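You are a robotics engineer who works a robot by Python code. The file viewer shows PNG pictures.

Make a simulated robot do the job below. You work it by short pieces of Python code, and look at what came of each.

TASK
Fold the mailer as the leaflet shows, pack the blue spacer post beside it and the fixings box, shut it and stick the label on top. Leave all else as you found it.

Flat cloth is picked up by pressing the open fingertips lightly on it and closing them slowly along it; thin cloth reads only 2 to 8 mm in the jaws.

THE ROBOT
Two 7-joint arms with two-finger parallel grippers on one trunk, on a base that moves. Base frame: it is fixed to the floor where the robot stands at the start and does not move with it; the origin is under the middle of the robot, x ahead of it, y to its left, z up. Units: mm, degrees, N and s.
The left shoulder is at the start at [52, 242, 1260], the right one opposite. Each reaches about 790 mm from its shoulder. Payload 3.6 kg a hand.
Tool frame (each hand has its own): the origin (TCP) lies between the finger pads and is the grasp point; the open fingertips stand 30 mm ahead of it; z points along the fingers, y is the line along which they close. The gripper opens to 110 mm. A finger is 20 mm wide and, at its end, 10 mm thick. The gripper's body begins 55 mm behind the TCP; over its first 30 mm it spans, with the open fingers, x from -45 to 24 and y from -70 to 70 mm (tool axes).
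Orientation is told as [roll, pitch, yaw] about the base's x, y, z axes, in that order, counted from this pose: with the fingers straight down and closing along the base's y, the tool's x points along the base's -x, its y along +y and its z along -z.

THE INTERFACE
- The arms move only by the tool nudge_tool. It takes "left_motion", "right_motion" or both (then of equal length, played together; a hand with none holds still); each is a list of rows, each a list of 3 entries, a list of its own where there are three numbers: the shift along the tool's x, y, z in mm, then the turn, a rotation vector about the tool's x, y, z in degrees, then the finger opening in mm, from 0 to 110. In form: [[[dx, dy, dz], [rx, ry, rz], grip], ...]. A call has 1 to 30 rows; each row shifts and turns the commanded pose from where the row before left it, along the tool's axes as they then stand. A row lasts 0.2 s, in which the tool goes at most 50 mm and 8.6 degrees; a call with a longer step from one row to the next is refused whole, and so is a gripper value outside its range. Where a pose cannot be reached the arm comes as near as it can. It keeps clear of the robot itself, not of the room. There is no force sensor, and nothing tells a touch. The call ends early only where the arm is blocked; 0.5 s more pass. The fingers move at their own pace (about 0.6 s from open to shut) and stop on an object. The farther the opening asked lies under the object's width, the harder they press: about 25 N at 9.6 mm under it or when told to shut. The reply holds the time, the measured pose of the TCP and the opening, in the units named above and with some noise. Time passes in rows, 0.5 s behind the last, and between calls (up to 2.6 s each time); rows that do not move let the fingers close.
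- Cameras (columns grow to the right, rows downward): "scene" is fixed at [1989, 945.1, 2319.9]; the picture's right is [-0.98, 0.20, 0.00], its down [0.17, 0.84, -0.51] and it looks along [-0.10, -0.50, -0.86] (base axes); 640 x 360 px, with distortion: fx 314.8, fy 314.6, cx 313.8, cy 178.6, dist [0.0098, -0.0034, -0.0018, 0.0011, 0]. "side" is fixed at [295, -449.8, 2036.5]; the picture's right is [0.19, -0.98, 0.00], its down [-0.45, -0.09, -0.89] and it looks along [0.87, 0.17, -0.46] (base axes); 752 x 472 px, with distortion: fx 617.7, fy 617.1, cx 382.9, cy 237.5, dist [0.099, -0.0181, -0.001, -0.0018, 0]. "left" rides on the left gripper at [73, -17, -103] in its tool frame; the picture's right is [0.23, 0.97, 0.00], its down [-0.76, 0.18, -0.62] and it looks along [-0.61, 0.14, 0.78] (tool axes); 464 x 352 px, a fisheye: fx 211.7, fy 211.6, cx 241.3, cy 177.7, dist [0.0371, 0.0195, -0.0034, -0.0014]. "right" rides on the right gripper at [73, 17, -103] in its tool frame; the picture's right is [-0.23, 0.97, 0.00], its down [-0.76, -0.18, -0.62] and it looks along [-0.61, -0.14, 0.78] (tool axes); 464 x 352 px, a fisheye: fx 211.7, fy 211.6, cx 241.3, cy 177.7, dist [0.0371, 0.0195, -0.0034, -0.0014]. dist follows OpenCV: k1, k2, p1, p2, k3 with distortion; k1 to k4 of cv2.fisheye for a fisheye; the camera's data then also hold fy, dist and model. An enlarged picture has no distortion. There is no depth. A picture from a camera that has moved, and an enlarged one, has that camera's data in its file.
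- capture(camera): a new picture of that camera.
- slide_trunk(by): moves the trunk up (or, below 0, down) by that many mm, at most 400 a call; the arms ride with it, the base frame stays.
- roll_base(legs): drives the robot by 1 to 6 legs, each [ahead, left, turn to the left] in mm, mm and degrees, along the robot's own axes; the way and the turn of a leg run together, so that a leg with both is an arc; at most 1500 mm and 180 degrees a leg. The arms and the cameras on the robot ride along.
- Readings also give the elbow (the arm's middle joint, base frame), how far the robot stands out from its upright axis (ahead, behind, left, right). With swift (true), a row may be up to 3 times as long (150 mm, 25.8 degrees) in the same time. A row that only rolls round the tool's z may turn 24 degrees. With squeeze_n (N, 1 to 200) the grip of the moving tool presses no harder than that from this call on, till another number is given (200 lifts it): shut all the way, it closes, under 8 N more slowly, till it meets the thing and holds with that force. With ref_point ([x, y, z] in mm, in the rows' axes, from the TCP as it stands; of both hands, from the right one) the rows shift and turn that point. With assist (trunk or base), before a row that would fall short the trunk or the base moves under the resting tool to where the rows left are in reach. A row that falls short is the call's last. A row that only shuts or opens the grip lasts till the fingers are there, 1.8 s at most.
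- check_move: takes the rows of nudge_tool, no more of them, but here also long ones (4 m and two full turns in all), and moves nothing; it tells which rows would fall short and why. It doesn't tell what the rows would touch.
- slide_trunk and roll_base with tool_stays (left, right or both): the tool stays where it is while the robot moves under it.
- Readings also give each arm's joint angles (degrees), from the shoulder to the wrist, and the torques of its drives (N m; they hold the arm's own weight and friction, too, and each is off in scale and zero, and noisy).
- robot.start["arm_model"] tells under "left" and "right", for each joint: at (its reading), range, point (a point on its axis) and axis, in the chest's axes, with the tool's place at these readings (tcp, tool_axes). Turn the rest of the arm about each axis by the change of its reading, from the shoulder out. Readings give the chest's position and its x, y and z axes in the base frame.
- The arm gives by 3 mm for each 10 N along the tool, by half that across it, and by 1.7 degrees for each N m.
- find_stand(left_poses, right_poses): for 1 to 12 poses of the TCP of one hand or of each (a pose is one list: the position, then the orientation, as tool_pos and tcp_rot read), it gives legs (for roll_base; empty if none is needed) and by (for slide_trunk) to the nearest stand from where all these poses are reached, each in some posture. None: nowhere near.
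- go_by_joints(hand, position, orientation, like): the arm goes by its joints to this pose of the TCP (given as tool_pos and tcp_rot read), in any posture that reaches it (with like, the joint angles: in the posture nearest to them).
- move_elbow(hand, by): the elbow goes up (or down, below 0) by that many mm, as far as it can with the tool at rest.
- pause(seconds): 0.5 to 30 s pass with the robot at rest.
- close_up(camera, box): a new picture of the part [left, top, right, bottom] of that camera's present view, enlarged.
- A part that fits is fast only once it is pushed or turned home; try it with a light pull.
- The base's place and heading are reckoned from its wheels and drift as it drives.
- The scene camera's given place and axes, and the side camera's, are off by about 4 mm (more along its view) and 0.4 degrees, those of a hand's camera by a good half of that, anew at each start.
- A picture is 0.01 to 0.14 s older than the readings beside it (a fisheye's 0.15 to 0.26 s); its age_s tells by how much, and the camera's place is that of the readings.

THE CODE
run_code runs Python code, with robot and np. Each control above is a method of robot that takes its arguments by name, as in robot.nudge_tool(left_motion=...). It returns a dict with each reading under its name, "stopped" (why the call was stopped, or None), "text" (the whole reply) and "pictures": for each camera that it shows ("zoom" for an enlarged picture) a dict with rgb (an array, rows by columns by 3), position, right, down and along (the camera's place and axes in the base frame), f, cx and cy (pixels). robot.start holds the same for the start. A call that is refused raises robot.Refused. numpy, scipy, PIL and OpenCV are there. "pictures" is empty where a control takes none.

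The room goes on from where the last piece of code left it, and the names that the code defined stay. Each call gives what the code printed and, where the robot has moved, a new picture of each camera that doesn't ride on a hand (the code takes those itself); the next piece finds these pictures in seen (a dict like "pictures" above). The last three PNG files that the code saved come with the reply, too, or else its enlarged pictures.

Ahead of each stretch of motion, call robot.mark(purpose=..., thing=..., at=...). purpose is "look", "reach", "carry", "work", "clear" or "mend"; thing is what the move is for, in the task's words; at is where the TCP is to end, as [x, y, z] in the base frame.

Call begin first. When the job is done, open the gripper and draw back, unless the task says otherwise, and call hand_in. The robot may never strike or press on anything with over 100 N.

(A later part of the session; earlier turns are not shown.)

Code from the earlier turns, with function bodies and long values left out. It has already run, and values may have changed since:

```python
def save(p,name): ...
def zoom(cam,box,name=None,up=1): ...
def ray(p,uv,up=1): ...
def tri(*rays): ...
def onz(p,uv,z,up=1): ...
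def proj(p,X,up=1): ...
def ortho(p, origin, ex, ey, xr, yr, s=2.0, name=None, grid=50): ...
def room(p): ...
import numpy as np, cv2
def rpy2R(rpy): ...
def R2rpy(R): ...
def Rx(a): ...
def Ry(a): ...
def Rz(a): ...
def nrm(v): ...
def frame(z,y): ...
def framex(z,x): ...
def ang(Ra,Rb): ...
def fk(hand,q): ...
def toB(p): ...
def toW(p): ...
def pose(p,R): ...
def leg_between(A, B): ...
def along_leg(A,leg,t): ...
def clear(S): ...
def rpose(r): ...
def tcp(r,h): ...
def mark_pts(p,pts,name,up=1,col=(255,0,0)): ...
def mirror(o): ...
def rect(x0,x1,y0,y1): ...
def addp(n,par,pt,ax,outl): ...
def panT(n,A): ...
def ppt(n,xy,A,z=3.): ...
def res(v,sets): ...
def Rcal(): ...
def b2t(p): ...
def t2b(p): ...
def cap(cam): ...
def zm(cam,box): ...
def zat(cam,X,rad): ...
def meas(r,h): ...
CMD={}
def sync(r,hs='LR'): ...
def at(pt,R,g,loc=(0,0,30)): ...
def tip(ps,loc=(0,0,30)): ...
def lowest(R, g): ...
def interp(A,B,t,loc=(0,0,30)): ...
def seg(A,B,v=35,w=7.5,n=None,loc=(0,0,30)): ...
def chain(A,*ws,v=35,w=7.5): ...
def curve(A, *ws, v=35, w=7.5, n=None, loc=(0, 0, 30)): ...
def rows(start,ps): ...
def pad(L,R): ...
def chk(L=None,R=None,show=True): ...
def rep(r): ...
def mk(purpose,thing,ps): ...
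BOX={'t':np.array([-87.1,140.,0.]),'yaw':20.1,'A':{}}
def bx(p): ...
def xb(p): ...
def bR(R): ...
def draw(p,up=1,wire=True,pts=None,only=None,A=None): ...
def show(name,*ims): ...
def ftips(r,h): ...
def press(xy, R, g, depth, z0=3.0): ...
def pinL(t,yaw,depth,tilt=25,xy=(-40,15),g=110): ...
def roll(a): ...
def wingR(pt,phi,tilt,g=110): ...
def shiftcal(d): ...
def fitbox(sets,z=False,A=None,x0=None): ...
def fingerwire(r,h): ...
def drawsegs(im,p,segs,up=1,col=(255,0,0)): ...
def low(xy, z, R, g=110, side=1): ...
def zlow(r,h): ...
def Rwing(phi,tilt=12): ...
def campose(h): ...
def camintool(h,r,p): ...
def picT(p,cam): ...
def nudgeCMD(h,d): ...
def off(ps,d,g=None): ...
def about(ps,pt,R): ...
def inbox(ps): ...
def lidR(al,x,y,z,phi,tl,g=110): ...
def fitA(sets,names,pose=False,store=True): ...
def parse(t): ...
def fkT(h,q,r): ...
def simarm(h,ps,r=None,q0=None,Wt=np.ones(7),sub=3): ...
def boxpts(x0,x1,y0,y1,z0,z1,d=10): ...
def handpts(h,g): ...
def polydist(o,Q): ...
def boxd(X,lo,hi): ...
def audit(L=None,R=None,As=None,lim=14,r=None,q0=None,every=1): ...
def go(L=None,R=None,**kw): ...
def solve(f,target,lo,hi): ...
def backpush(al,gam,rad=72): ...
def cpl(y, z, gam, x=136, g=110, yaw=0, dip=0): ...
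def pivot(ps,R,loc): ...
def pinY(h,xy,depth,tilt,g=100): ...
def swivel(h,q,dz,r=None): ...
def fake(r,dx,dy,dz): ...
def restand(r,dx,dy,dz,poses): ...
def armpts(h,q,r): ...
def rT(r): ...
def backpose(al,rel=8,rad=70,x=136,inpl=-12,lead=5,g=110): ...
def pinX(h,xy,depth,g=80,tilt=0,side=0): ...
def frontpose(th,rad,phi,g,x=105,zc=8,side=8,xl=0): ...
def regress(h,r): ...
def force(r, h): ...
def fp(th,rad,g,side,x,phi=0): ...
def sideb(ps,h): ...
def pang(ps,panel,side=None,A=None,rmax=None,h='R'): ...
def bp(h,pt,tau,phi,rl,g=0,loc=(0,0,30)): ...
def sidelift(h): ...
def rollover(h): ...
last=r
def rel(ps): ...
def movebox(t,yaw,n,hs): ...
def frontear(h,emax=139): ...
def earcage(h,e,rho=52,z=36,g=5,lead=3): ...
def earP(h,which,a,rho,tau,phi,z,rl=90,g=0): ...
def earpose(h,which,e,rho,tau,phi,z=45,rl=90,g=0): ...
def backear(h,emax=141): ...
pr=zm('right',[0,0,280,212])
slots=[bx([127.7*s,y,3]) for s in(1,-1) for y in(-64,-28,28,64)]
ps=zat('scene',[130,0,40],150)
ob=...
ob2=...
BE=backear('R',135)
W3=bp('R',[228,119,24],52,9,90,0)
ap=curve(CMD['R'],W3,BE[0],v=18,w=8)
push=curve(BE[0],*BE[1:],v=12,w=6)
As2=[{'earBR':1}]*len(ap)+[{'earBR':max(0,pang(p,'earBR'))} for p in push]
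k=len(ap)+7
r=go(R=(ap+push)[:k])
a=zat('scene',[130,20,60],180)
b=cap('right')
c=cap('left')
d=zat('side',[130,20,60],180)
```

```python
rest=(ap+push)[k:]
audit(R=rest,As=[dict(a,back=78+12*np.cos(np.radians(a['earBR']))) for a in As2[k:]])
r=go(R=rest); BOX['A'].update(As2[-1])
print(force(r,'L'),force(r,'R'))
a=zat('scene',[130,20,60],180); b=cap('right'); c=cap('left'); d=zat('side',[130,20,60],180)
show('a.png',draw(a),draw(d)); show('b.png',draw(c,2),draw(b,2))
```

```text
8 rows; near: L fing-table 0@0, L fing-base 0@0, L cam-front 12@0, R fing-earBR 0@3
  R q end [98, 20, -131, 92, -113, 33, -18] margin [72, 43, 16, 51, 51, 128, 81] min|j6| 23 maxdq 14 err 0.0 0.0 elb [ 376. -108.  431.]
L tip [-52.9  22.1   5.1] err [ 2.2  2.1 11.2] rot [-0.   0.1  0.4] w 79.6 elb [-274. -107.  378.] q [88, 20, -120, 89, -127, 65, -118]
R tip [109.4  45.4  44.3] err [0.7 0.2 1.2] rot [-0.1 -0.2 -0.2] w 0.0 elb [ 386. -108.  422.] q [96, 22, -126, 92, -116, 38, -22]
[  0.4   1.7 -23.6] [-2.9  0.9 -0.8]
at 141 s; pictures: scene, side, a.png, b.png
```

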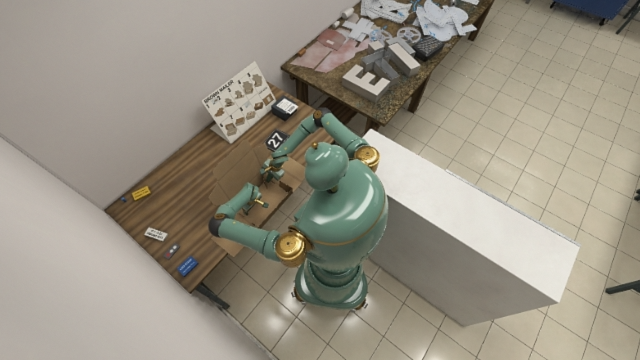

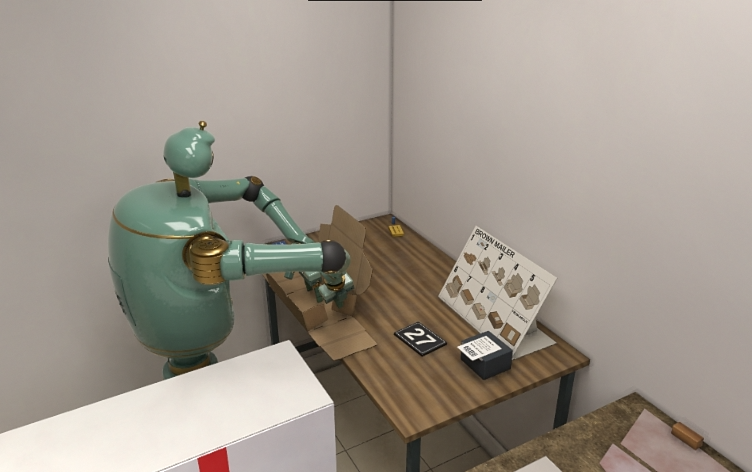

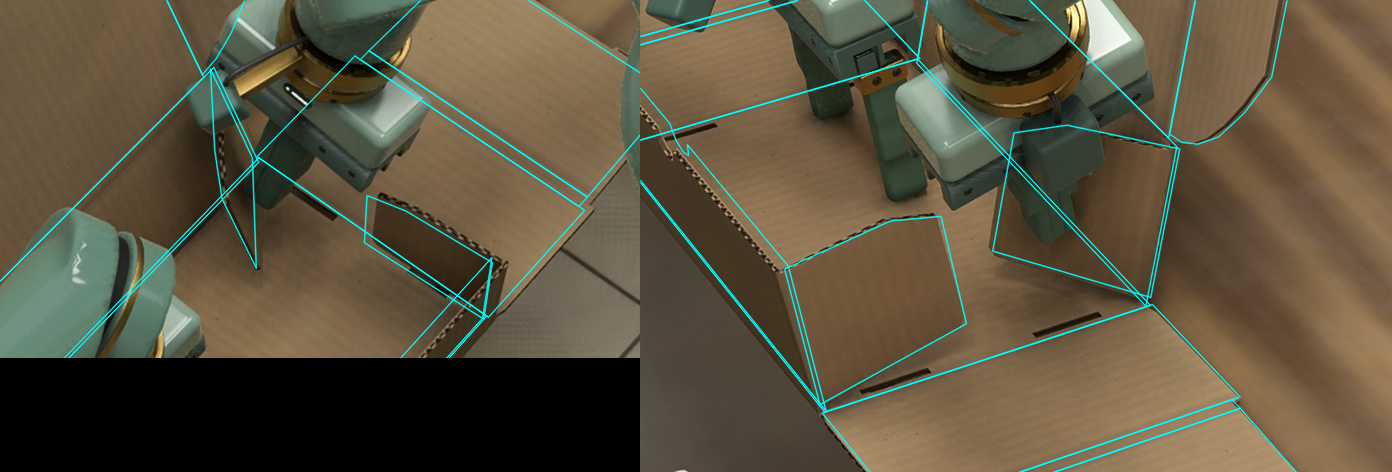

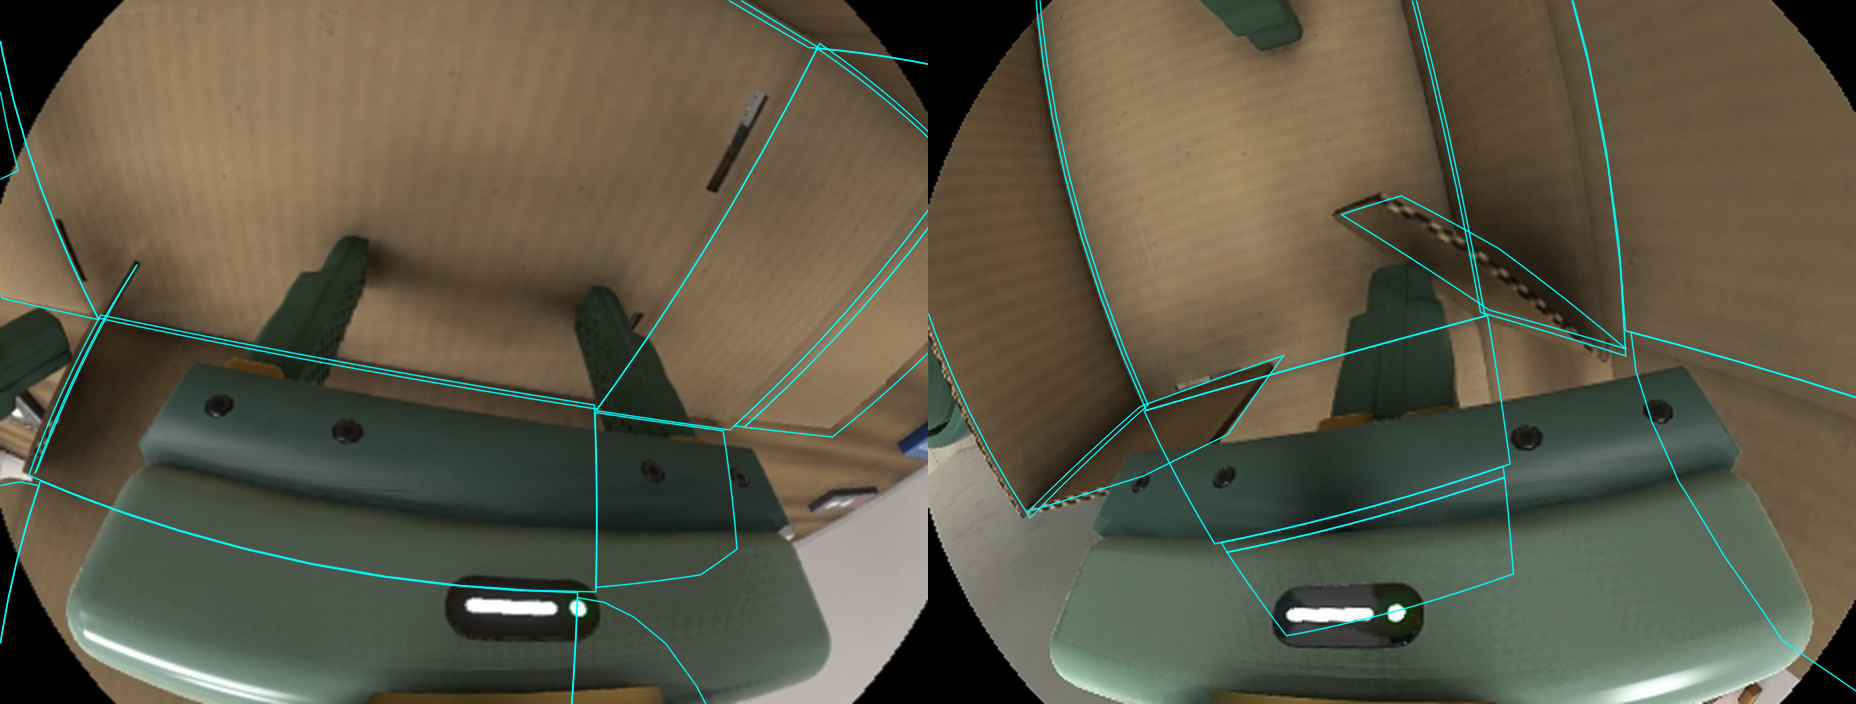

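```python
BOX['A']['earBR']=90
relB=[earpose('R','B',e,rho,tau,phi,z=z) for e,rho,tau,phi,z in[(118,56,21,14,32),(100,55,25,14,32),(84,55,28,13,34)]]
SL=sidelift('R')
Wa=bp('R',[245,-5,60],34,10,130,0,(0,-10,30)); Wb=bp('R',[335,-66,25],42,6,175,0,(0,-10,30))
path=curve(CMD['R'],*relB,Wa,Wb,SL[0],v=28,w=8)
print(len(path),np.round([ang(a[1],b[1]) for a,b in zip([CMD['R']]+path,path)],1)); print([tip(p).round().tolist() for p in path])
q=audit(R=path,As=[{'earBR':max(90,np.nan_to_num(pang(p,'earBR')))} for p in path])
S=simarm('R',path,last)
for i,s in enumerate(S): print(i,s[0].round(),s[1].round(),round(s[3],1))
lift=curve(SL[0],*SL[1:],v=20,w=6)
sv=CMD['R']; CMD['R']=SL[0]
audit(R=lift,q0=q); S=simarm('R',lift,last,q['R'])
for i,s in enumerate(S): print(i,s[0].round(),s[1].round(),round(s[3],1))
CMD['R']=sv
```

```text
15 [5.3 5.1 7.9 7.9 7.9 7.9 7.9 7.9 7.9 7.9 7.9 7.9 7.9 4.8 3.1]
[[133.0, 39.0, 45.0], [157.0, 42.0, 46.0], [178.0, 39.0, 49.0], [199.0, 33.0, 52.0], [218.0, 24.0, 55.0], [236.0, 14.0, 57.0], [253.0, 5.0, 58.0], [271.0, -5.0, 57.0], [291.0, -17.0, 54.0], [311.0, -30.0, 49.0], [329.0, -43.0, 42.0], [342.0, -54.0, 33.0], [349.0, -62.0, 23.0], [349.0, -66.0, 6.0], [343.0, -69.0, -26.0]]
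15 rows; near: L fing-table 0@0, L fing-base 0@0, L cam-front 12@0, R fing-table 3@13, R fing-earBR 0@0, R body-table 0@14
  R q end [69, 62, -113, 83, -43, 43, -42] margin [76, 52, 22, 47, 55, 118, 123] min|j6| 28 maxdq 17 err 0.0 0.0 elb [ 553. -265.  354.]
0 [  94.   29. -125.   94. -109.   31.  -30.] [ 421. -127.  413.] 0.0
1 [  92.   35. -123.   92.  -94.   28.  -48.] [ 449. -142.  404.] 0.0
2 [  91.   39. -121.   92.  -88.   30.  -49.] [ 467. -154.  402.] 0.0
3 [  91.   43. -120.   93.  -84.   32.  -49.] [ 484. -167.  401.] 0.0
4 [  90.   46. -119.   95.  -81.   33.  -47.] [ 500. -181.  401.] 0.0
5 [  89.   50. -118.   96.  -78.   34.  -46.] [ 515. -196.  401.] 0.0
6 [  89.   54. -118.   97.  -75.   35.  -44.] [ 528. -211.  400.] 0.0
7 [  88.   57. -117.   96.  -71.   37.  -43.] [ 539. -225.  399.] 0.0
8 [  86.   60. -116.   96.  -67.   39.  -43.] [ 549. -239.  397.] 0.0
9 [  84.   63. -116.   95.  -63.   41.  -43.] [ 557. -254.  395.] 0.0
10 [  82.   66. -115.   94.  -59.   43.  -43.] [ 564. -266.  392.] 0.0
11 [  80.   67. -115.   92.  -55.   45.  -43.] [ 567. -275.  388.] 0.0
12 [  78.   67. -115.   90.  -51.   46.  -41.] [ 568. -278.  383.] 0.0
13 [  75.   66. -114.   87.  -47.   45.  -40.] [ 564. -275.  373.] 0.0
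14 [  69.   62. -113.   83.  -43.   43.  -42.] [ 553. -265.  354.] 0.0
15 rows; near: L fing-table 0@0, L fing-base 0@0, L cam-front 12@0, R fing-table 6@0, R fing-inR 0@1, R body-table 0@0
  R q end [117, 41, -137, 114, -84, 23, 47] margin [53, 64, 10, 30, 80, 125, 125] min|j6| 23 maxdq 10 err 0.0 0.0 elb [ 482. -171.  508.]
0 [  71.   61. -114.   86.  -44.   39.  -37.] [ 551. -260.  356.] 0.0
1 [  74.   63. -116.   90.  -46.   39.  -33.] [ 556. -263.  366.] 0.0
2 [  78.   65. -117.   93.  -49.   38.  -30.] [ 561. -267.  379.] 0.0
3 [  81.   65. -118.   95.  -50.   38.  -27.] [ 563. -267.  387.] 0.0
4 [  84.   65. -119.   97.  -52.   39.  -24.] [ 564. -265.  395.] 0.0
5 [  87.   65. -119.   98.  -54.   39.  -20.] [ 563. -262.  402.] 0.0
6 [  90.   65. -120.  100.  -55.   38.  -17.] [ 562. -258.  409.] 0.0
7 [  93.   64. -121.  101.  -58.   38.  -12.] [ 559. -252.  417.] 0.0
8 [  96.   62. -122.  103.  -60.   36.   -7.] [ 555. -244.  426.] 0.0
9 [ 100.   61. -123.  105.  -63.   35.   -1.] [ 551. -237.  435.] 0.0
10 [ 104.   58. -126.  107.  -67.   33.    8.] [ 544. -226.  448.] 0.0
11 [ 108.   55. -129.  110.  -71.   30.   17.] [ 534. -214.  462.] 0.0
12 [ 111.   51. -132.  111.  -75.   28.   26.] [ 521. -201.  476.] 0.0
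13 [ 114.   46. -135.  113.  -80.   25.   36.] [ 503. -186.  492.] 0.0
14 [ 117.   41. -137.  114.  -84.   23.   47.] [ 482. -171.  508.] 0.0
at 141 s; pictures: none, as the robot has not moved
```

```python
TL=(0,-10,30)
Wa=bp('R',[240,-5,58],31,10,135,0,TL); Wb=bp('R',[326,-68,34],36,6,180,0,TL)
path=curve(CMD['R'],*relB,Wa,Wb,v=28,w=8)
print(len(path),np.round([ang(a[1],b[1]) for a,b in zip([CMD['R']]+path,path)],1))
q=audit(R=path,As=[{'earBR':max(90,np.nan_to_num(pang(p,'earBR')))} for p in path])
mk('reach','right side wall of the mailer',Wb)
r=go(R=path)
a=zat('scene',[170,0,40],200); b=cap('right'); c=cap('left'); d=zat('side',[170,0,40],200)
edge=[[x,-52,0] for x in range(150,460,30)]
show('a.png',draw(a,pts=edge),draw(d,pts=edge)); show('b.png',draw(c,2),draw(b,2,pts=edge))
```

```text
14 [5.3 5.1 7.8 7.8 7.8 7.8 7.8 7.8 7.8 7.8 7.8 7.8 7.8 7.8]
14 rows; near: L fing-table 0@0, L fing-base 0@0, L cam-front 12@0, R fing-earBR 0@0
  R q end [84, 68, -121, 97, -61, 40, -18] margin [76, 52, 22, 45, 55, 124, 124] min|j6| 28 maxdq 17 err 0.0 0.0 elb [ 570. -277.  397.]
L tip [-52.8  22.1   5.1] err [ 2.2  2.1 11.2] rot [-0.  -0.   0.3] w 79.6 elb [-274. -107.  378.] q [88, 20, -120, 89, -127, 65, -118]
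R tip [343.1 -65.3  28.8] err [1.2 1.4 0.7] rot [ 0.  -0.2 -0.5] w 0.0 elb [ 572. -275.  394.] q [84, 68, -120, 98, -62, 40, -16]
at 144 s; pictures: scene, side, a.png, b.png
```

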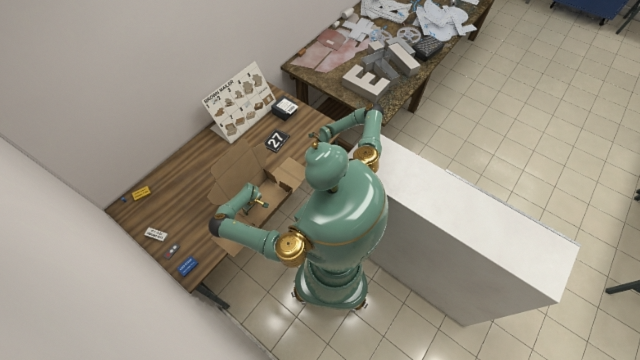

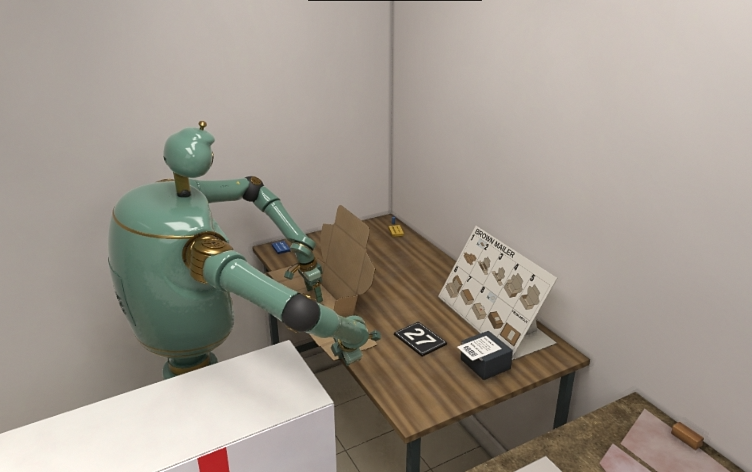

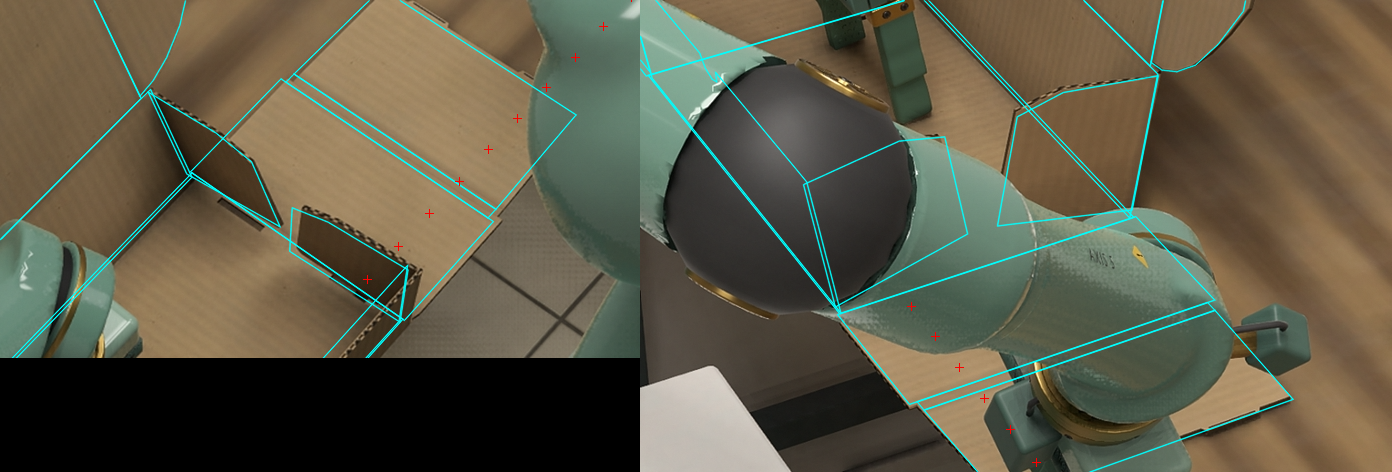

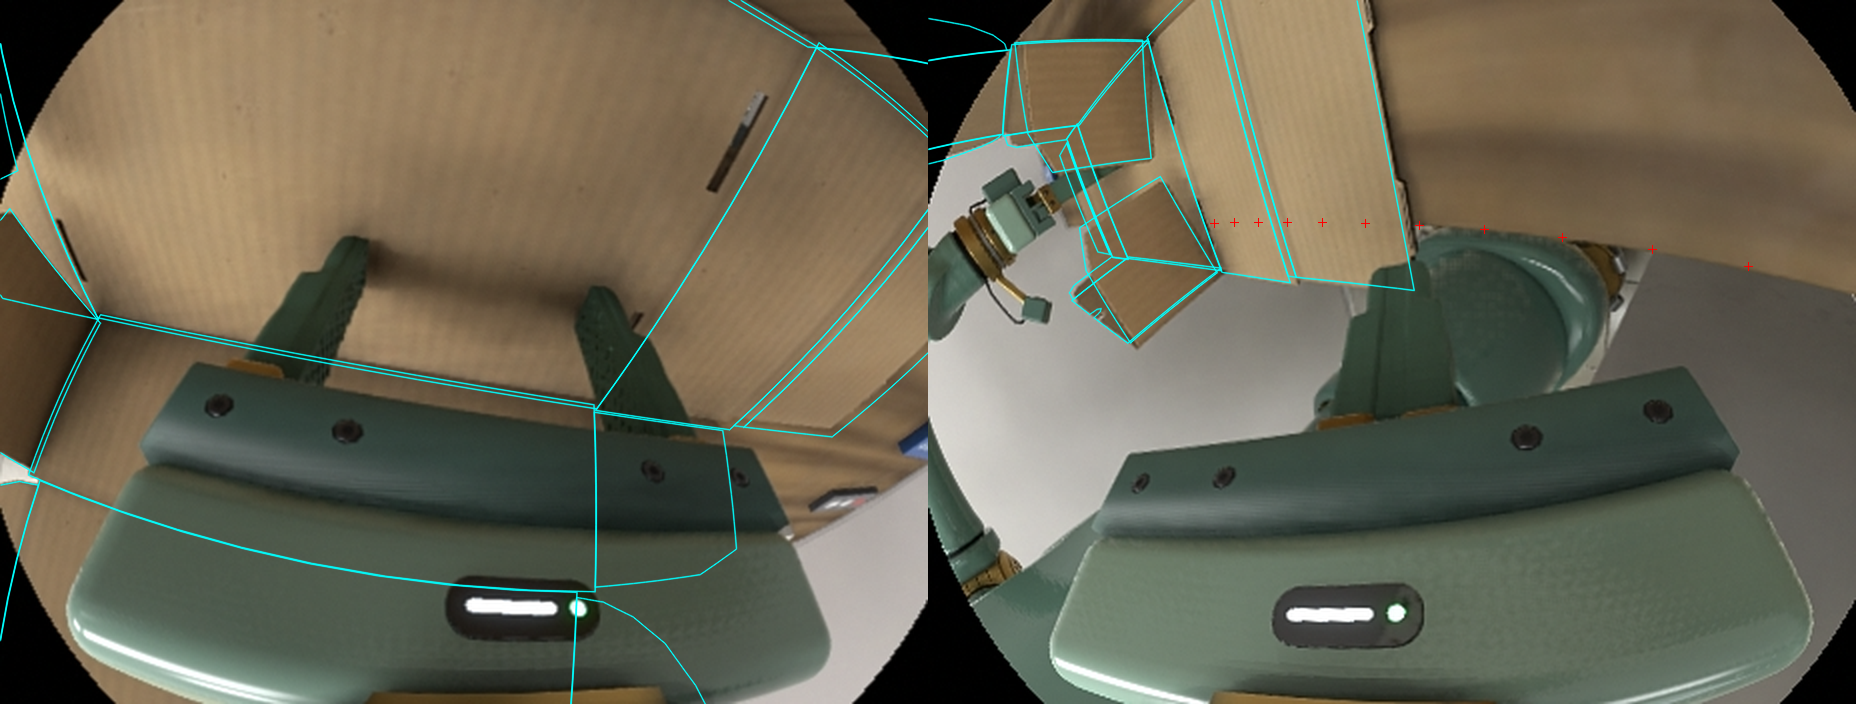

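```python
BOX['A']['earBR']=88
def flapE(al,b,s=90.5):
    a=np.radians(al+b); k=np.array([133+92*np.cos(np.radians(al)),1.5+92*np.sin(np.radians(al))])
    return k+s*np.array([np.cos(a),np.sin(a)])+1.5*np.array([np.sin(a),-np.cos(a)])
def edgepose(h,al,b,y,tau,phi,d=14):
    E=flapE(al,b)-d*np.array([np.sin(np.radians(tau)),np.cos(np.radians(tau))]); return bp(h,[E[0],y,E[1]],tau,phi,180,0,TL)
dn=[bp('R',[325,-72,12],36,6,180,0,TL),bp('R',[322,-72,-6],36,6,180,0,TL),bp('R',[314,-72,-11],36,6,180,0,TL)]
st1=[(0,0,-72,36,6,14),(1.5,3,-72,36,6,15),(4,7,-72,36,6,15),(7,10,-71,37,6,15),(11,14,-68,38,7,15),(15,18,-62,39,7,15),(19,22,-55,40,8,15)]
up=[edgepose('R',*s) for s in st1]
print([xb(tip(p,TL)).round().tolist() for p in dn+up])
As=[{}]*3+[{'sideR':s[0],'topR':s[1]/2,'inR':s[1]/2} for s in st1]
audit(R=dn+up,As=As)
mk('work','right side wall of the mailer',up[-1])
r=go(R=dn+up); BOX['A'].update(As[-1])
print(force(r,'L'),force(r,'R'))
a=zat('scene',[170,0,40],200); b=cap('right'); c=cap('left'); d=zat('side',[170,0,40],200)
show('a.png',draw(a),draw(d)); show('b.png',draw(c,2),draw(b,2))
```

```text
[[325.0, -72.0, 12.0], [322.0, -72.0, -6.0], [314.0, -72.0, -11.0], [307.0, -72.0, -11.0], [306.0, -72.0, -3.0], [305.0, -72.0, 12.0], [302.0, -71.0, 26.0], [297.0, -68.0, 44.0], [289.0, -62.0, 62.0], [280.0, -55.0, 78.0]]
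10 rows; near: L fing-table 0@0, L fing-base 0@0, L cam-front 12@0, R fing-table 8@1, R fing-inR 0@4
  R q end [89, 67, -120, 104, -62, 38, -11] margin [81, 80, 26, 40, 102, 126, 149] min|j6| 33 maxdq 3 err 0.0 0.0 elb [ 569. -270.  408.]
L tip [-54.9  22.3   3.8] err [0.2 2.3 9.9] rot [0.1 0.1 0.7] w 79.6 elb [-274. -107.  378.] q [88, 20, -120, 88, -127, 65, -117]
R tip [295.8 -53.4  73.2] err [0.9 0.8 1.4] rot [-0.3 -0.1 -0.2] w 0.0 elb [ 570. -269.  406.] q [88, 68, -118, 104, -65, 39, -9]
[ -0.3  -1.2 -21.6] [0.2 1.1 0.9]
at 146 s; pictures: scene, side, a.png, b.png
```

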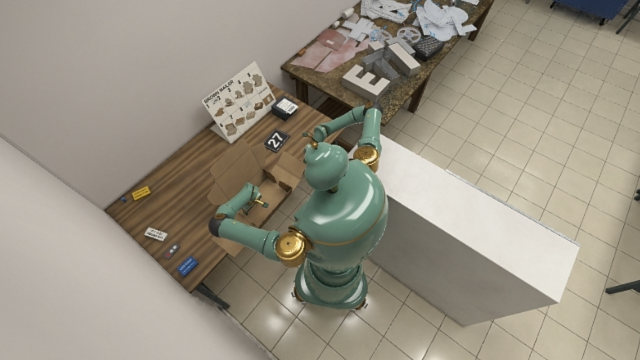

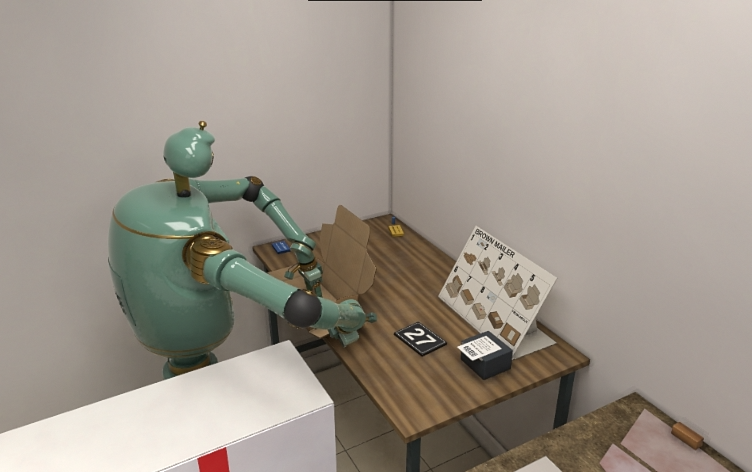

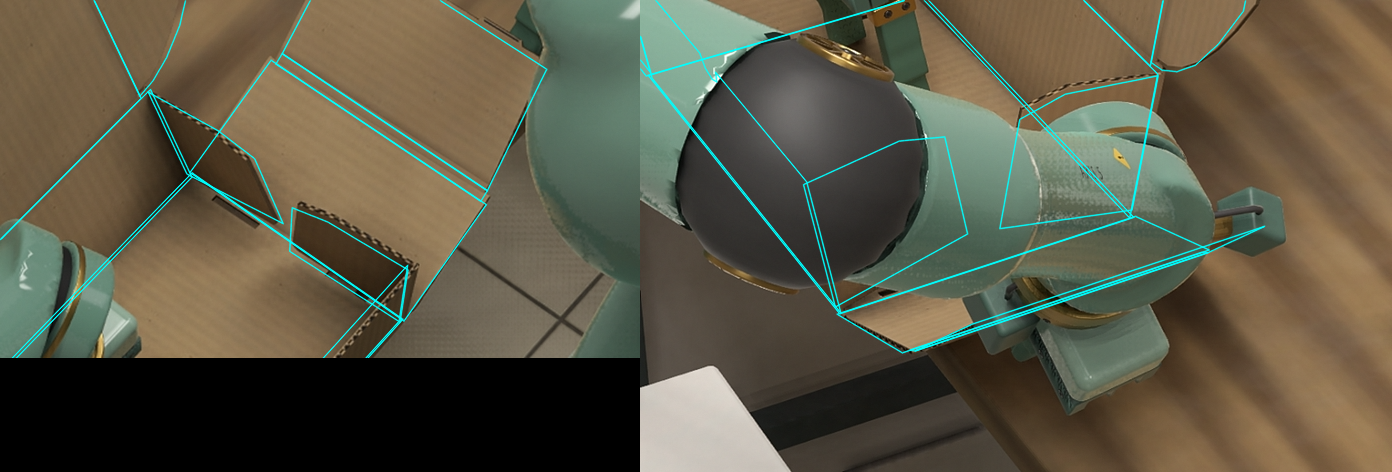

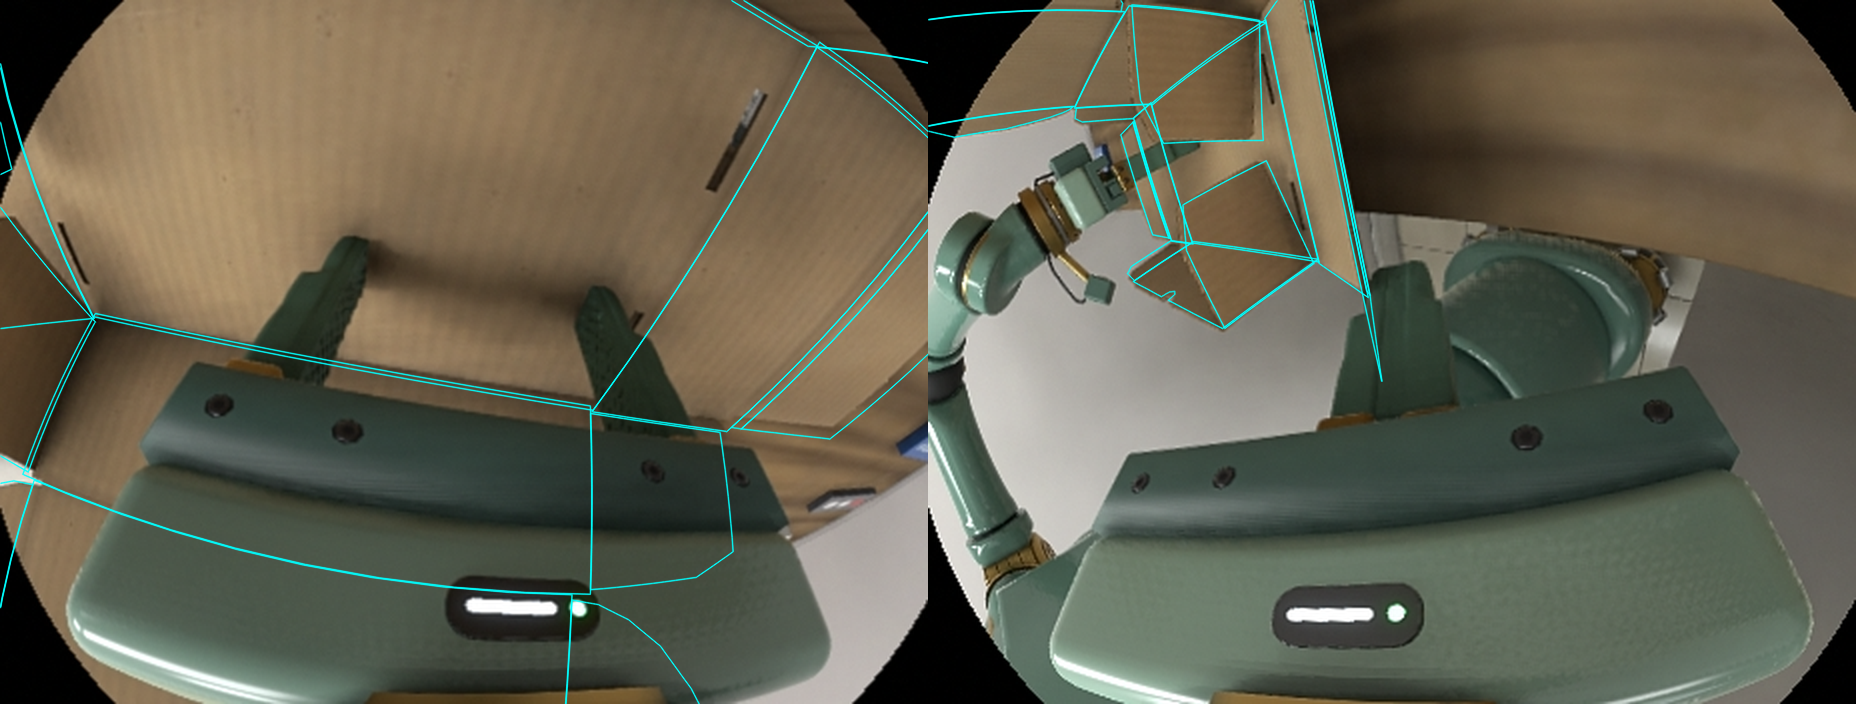

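```python
def tippose(h,al,b,s,y,tau,phi,g=0):
    E=flapE(al,b,s); return bp(h,[E[0],y,E[1]],tau,phi,180,g,(0,-g/2-10,30))
st2=[(29,30,72,-42,41,9),(35,35,69,-34,40,10),(42,40,67,-26,39,11),(49,44,66,-18,38,12),(56,46,66,-12,36,12),(63,46,66,-8,34,13),(70,46,66,-5,32,13),(77,47,66,-5,29,13),(83,49,66,-5,26,13)]
up2=[edgepose('R',24,26,-49,41,8,17)]+[tippose('R',*s) for s in st2]
As=[{'sideR':24,'topR':13,'inR':13}]+[{'sideR':s[0],'topR':s[1]/2,'inR':s[1]/2} for s in st2]
print([xb(tip(p,TL)).round().tolist() for p in up2])
audit(R=up2,As=As)
mk('work','right side wall of the mailer',up2[-1])
r=go(R=up2); BOX['A'].update(As[-1])
print(force(r,'L'),force(r,'R'))
a=zat('scene',[110,0,70],180); b=cap('right'); c=cap('left'); d=zat('side',[110,0,70],180)
show('a.png',draw(a),draw(d)); show('b.png',draw(c,2),draw(b,2))
```

```text
[[265.0, -49.0, 94.0], [252.0, -42.0, 107.0], [233.0, -34.0, 119.0], [212.0, -26.0, 129.0], [191.0, -18.0, 137.0], [172.0, -12.0, 143.0], [155.0, -8.0, 146.0], [137.0, -5.0, 148.0], [118.0, -5.0, 147.0], [101.0, -5.0, 143.0]]
10 rows; near: L fing-table 0@0, L fing-base 0@0, L cam-front 12@0, R fing-inR 0@0
  R q end [109, 33, -127, 112, -109, 35, 70] margin [61, 56, 20, 31, 55, 125, 102] min|j6| 29 maxdq 10 err 0.0 0.0 elb [ 443. -139.  483.]
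L tip [-54.9  22.3   3.8] err [0.2 2.3 9.9] rot [0.1 0.1 0.7] w 79.6 elb [-274. -107.  378.] q [88, 20, -120, 89, -127, 65, -117]
R tip [116.9  -4.4 139.7] err [-0.4  1.3  1.1] rot [ 0.1 -0.2 -0.3] w 0.0 elb [ 447. -140.  472.] q [107, 35, -124, 112, -111, 38, 68]
[  1.2   0.2 -24.1] [-3.2  2.6 -2.5]
at 149 s; pictures: scene, side, a.png, b.png
```

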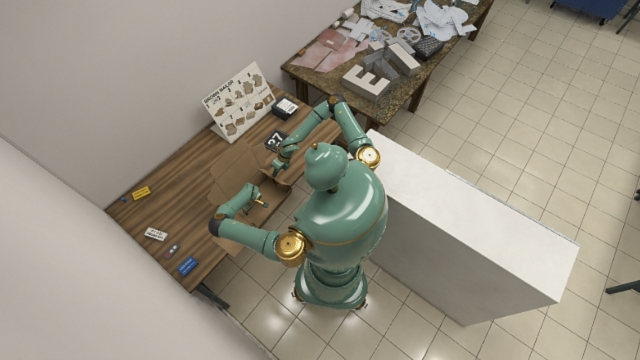

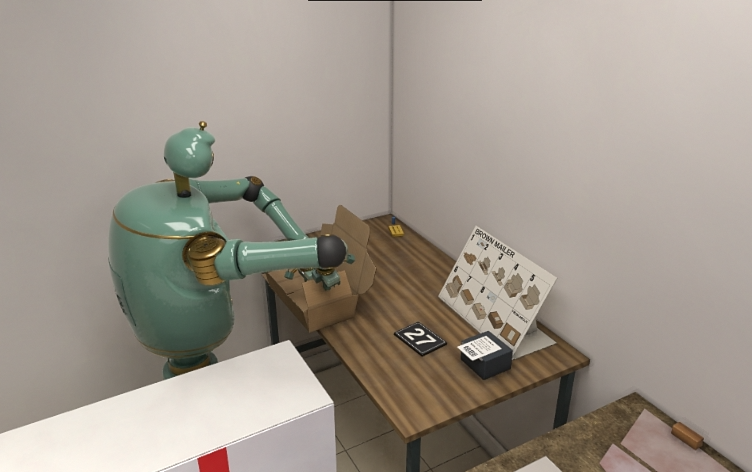

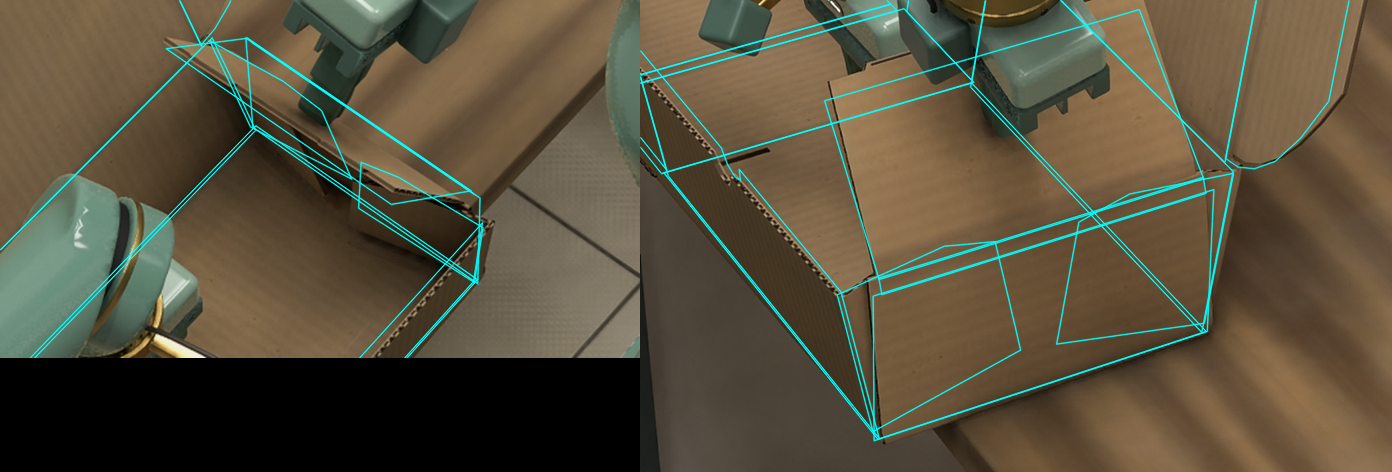

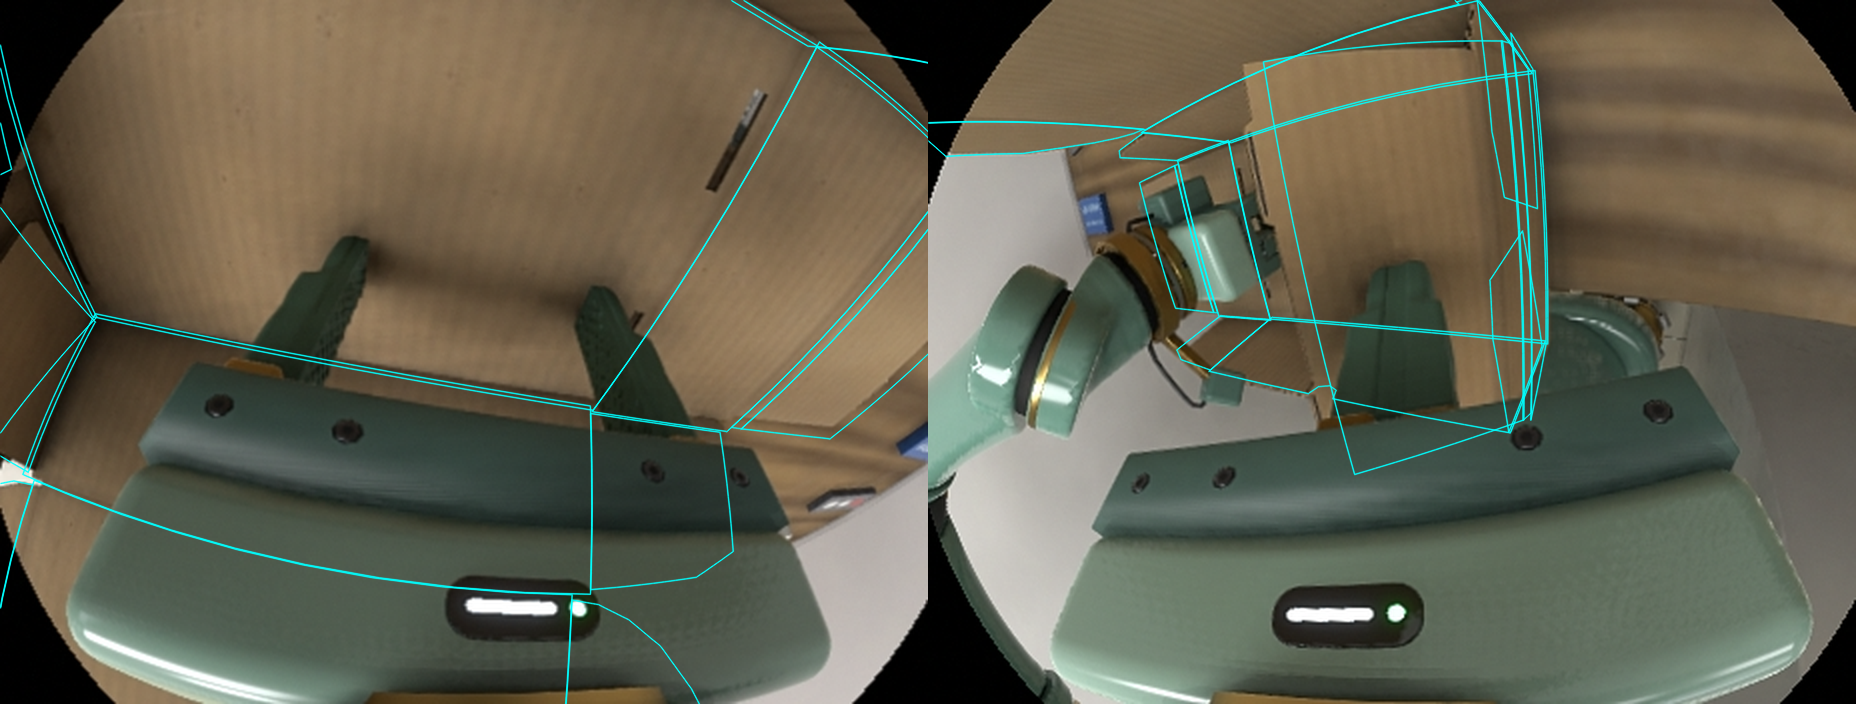

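```python
def rollc(a,s):
    b1=np.radians((a-90)/2); I=np.array([133-8*np.sin(b1),90+8*np.cos(b1)]); t=np.radians(a)
    return I+s*np.array([np.cos(t),np.sin(t)])+1.5*np.array([np.sin(t),-np.cos(t)])
def rollpose(h,a,s,tau,g=None,xo=135.5,y=-5,phi=13):
    c=rollc(a,s)
    if g is None: g=(xo-c[0])/np.cos(np.radians(tau))
    return bp(h,[c[0],y,c[1]],tau,phi,180,g,(0,-g/2-(10 if a<180-tau else 0),30))
def rollA(a,h='R'): return {'side'+h:90,'top'+h:(a-90)/2,'in'+h:(a-90)/2}
ro1=[(132,57,24,18),(140,57.5,22,38),(148,58,20,58),(156,59,18,76),(166,50,16,82),(177,52,14,82),(188,53,12,78),(199,54,10,72)]
P1=[rollpose('R',*s) for s in ro1]
for p in P1: print(xb(tip(p,(0,-p[2]/2,30))).round(),xb(tip(p,(0,p[2]/2,30))).round())
audit(R=P1,As=[rollA(s[0]) for s in ro1])
mk('work','right inner wall of the mailer',P1[-1])
r=go(R=P1); BOX['A'].update(rollA(199))
print(force(r,'L'),force(r,'R'))
a=zat('scene',[110,0,60],150); b=cap('right'); c=cap('left'); d=zat('side',[110,0,60],150)
show('a.png',draw(a),draw(d)); show('b.png',draw(c,2),draw(b,2))
```

```text
[102.  -4. 137.] [119.  -2. 130.]
[ 96.  -4. 132.] [131.  -1. 118.]
[ 90.  -4. 126.] [145.   0. 106.]
[ 85.  -4. 119.] [157.   1.  96.]
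[ 80.  -5. 110.] [159.   0.  88.]
[ 76.  -5. 100.] [155.  -1.  81.]
[74. -5. 89.] [151.  -1.  74.]
[75. -5. 78.] [146.  -2.  66.]
8 rows; near: L fing-table 0@0, L fing-base 0@0, L cam-front 12@0, R fing-sideR 11@7, R fing-inR 0@0
  R q end [103, 21, -129, 105, -124, 50, 80] margin [63, 44, 18, 32, 40, 114, 92] min|j6| 39 maxdq 2 err 0.0 0.0 elb [ 381. -110.  457.]
L tip [-54.9  22.4   3.8] err [0.2 2.1 9.9] rot [0.4 0.  0.8] w 79.6 elb [-276. -106.  377.] q [88, 20, -120, 89, -127, 65, -117]
R tip [118.3  -4.   83.7] err [ 1.6  1.2 11.1] rot [ 0.3  1.5 -0.2] w 70.8 elb [ 389. -113.  462.] q [104, 22, -128, 107, -123, 49, 80]
[  1.1  -2.5 -20.7] [ -8.8   2.9 -25. ]
at 152 s; pictures: scene, side, a.png, b.png
```

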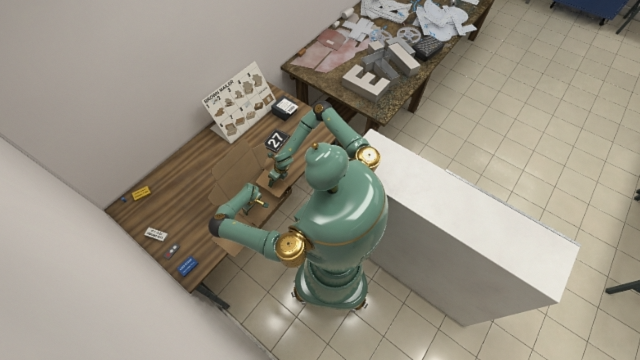

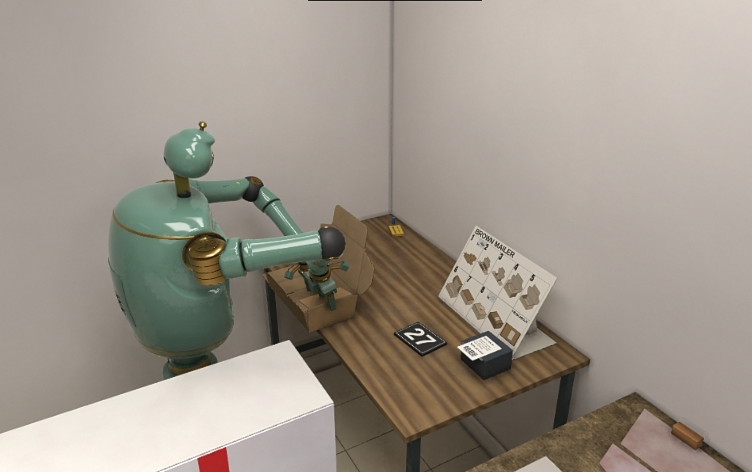

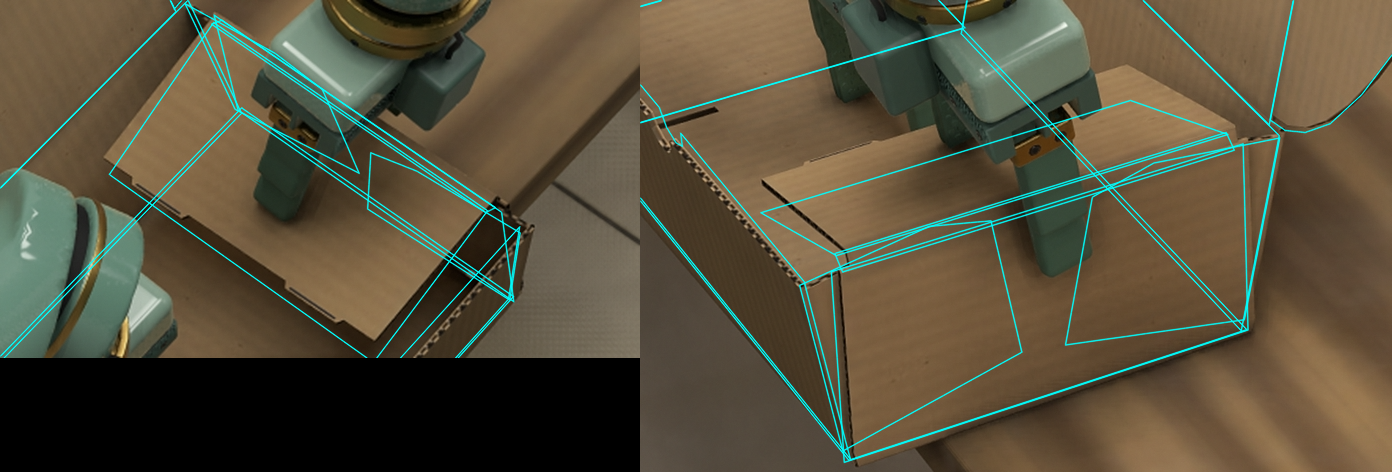

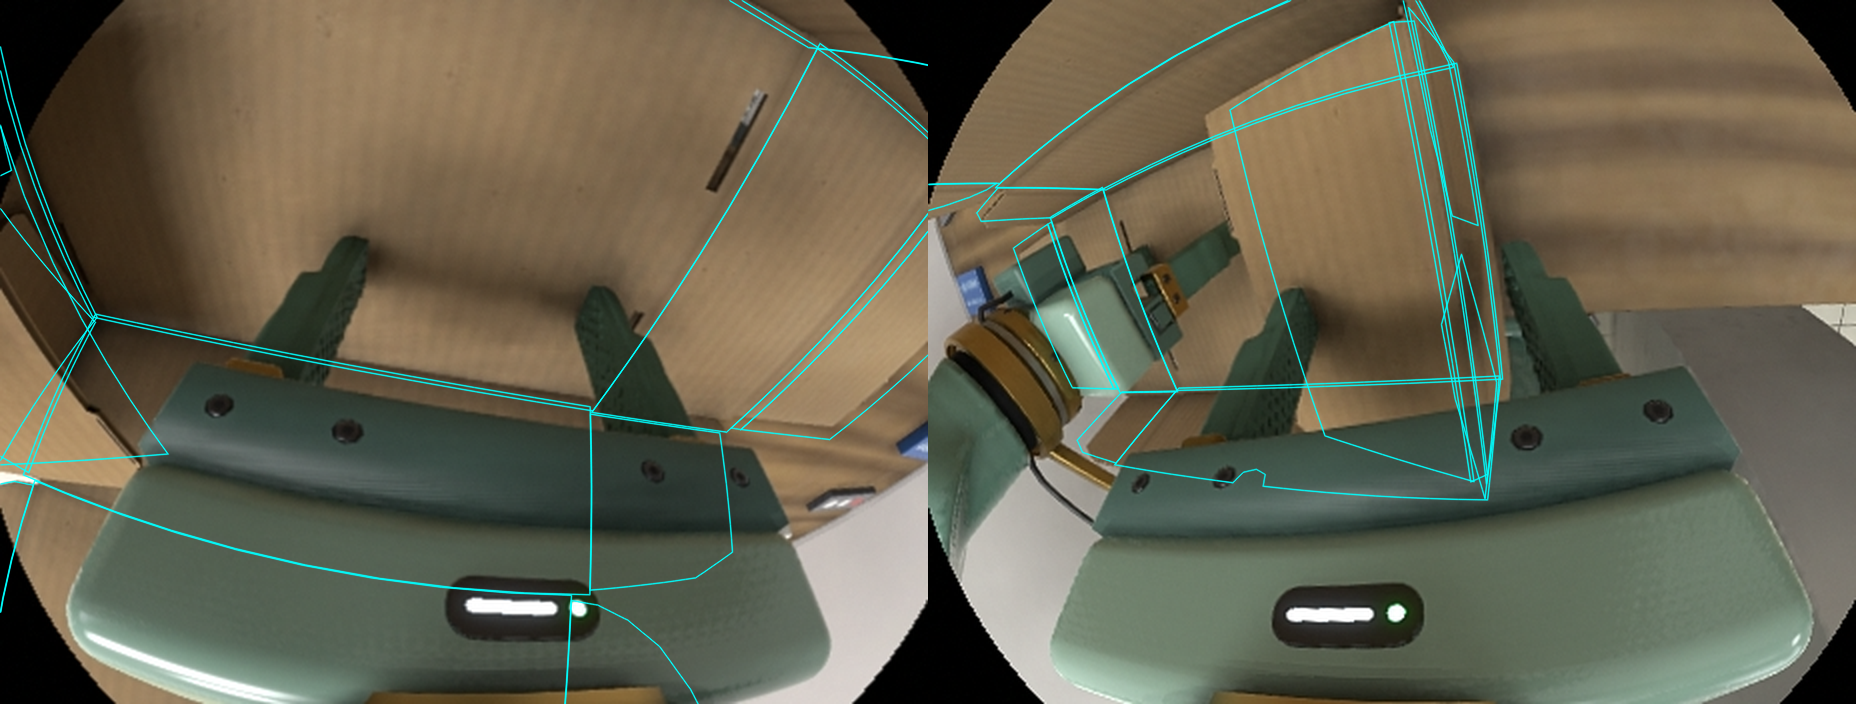

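```python
a=zat('side',bx([131,-85,70]),70); b=zat('side',bx([131,85,70]),70)
c=zat('scene',bx([131,-85,70]),70); d=zat('scene',bx([131,85,70]),70)
show('a.png',draw(a,wire=False),draw(b,wire=False)); show('b.png',draw(c,1.2,wire=False),draw(d,1.2,wire=False))
e=zm('left',[0,60,150,260]); f=zm('right',[170,0,320,130]); show('c.png',draw(e,1.6,wire=False),draw(f,1.6,wire=False))
```

```text
at 152 s; pictures: a.png, b.png, c.png
```

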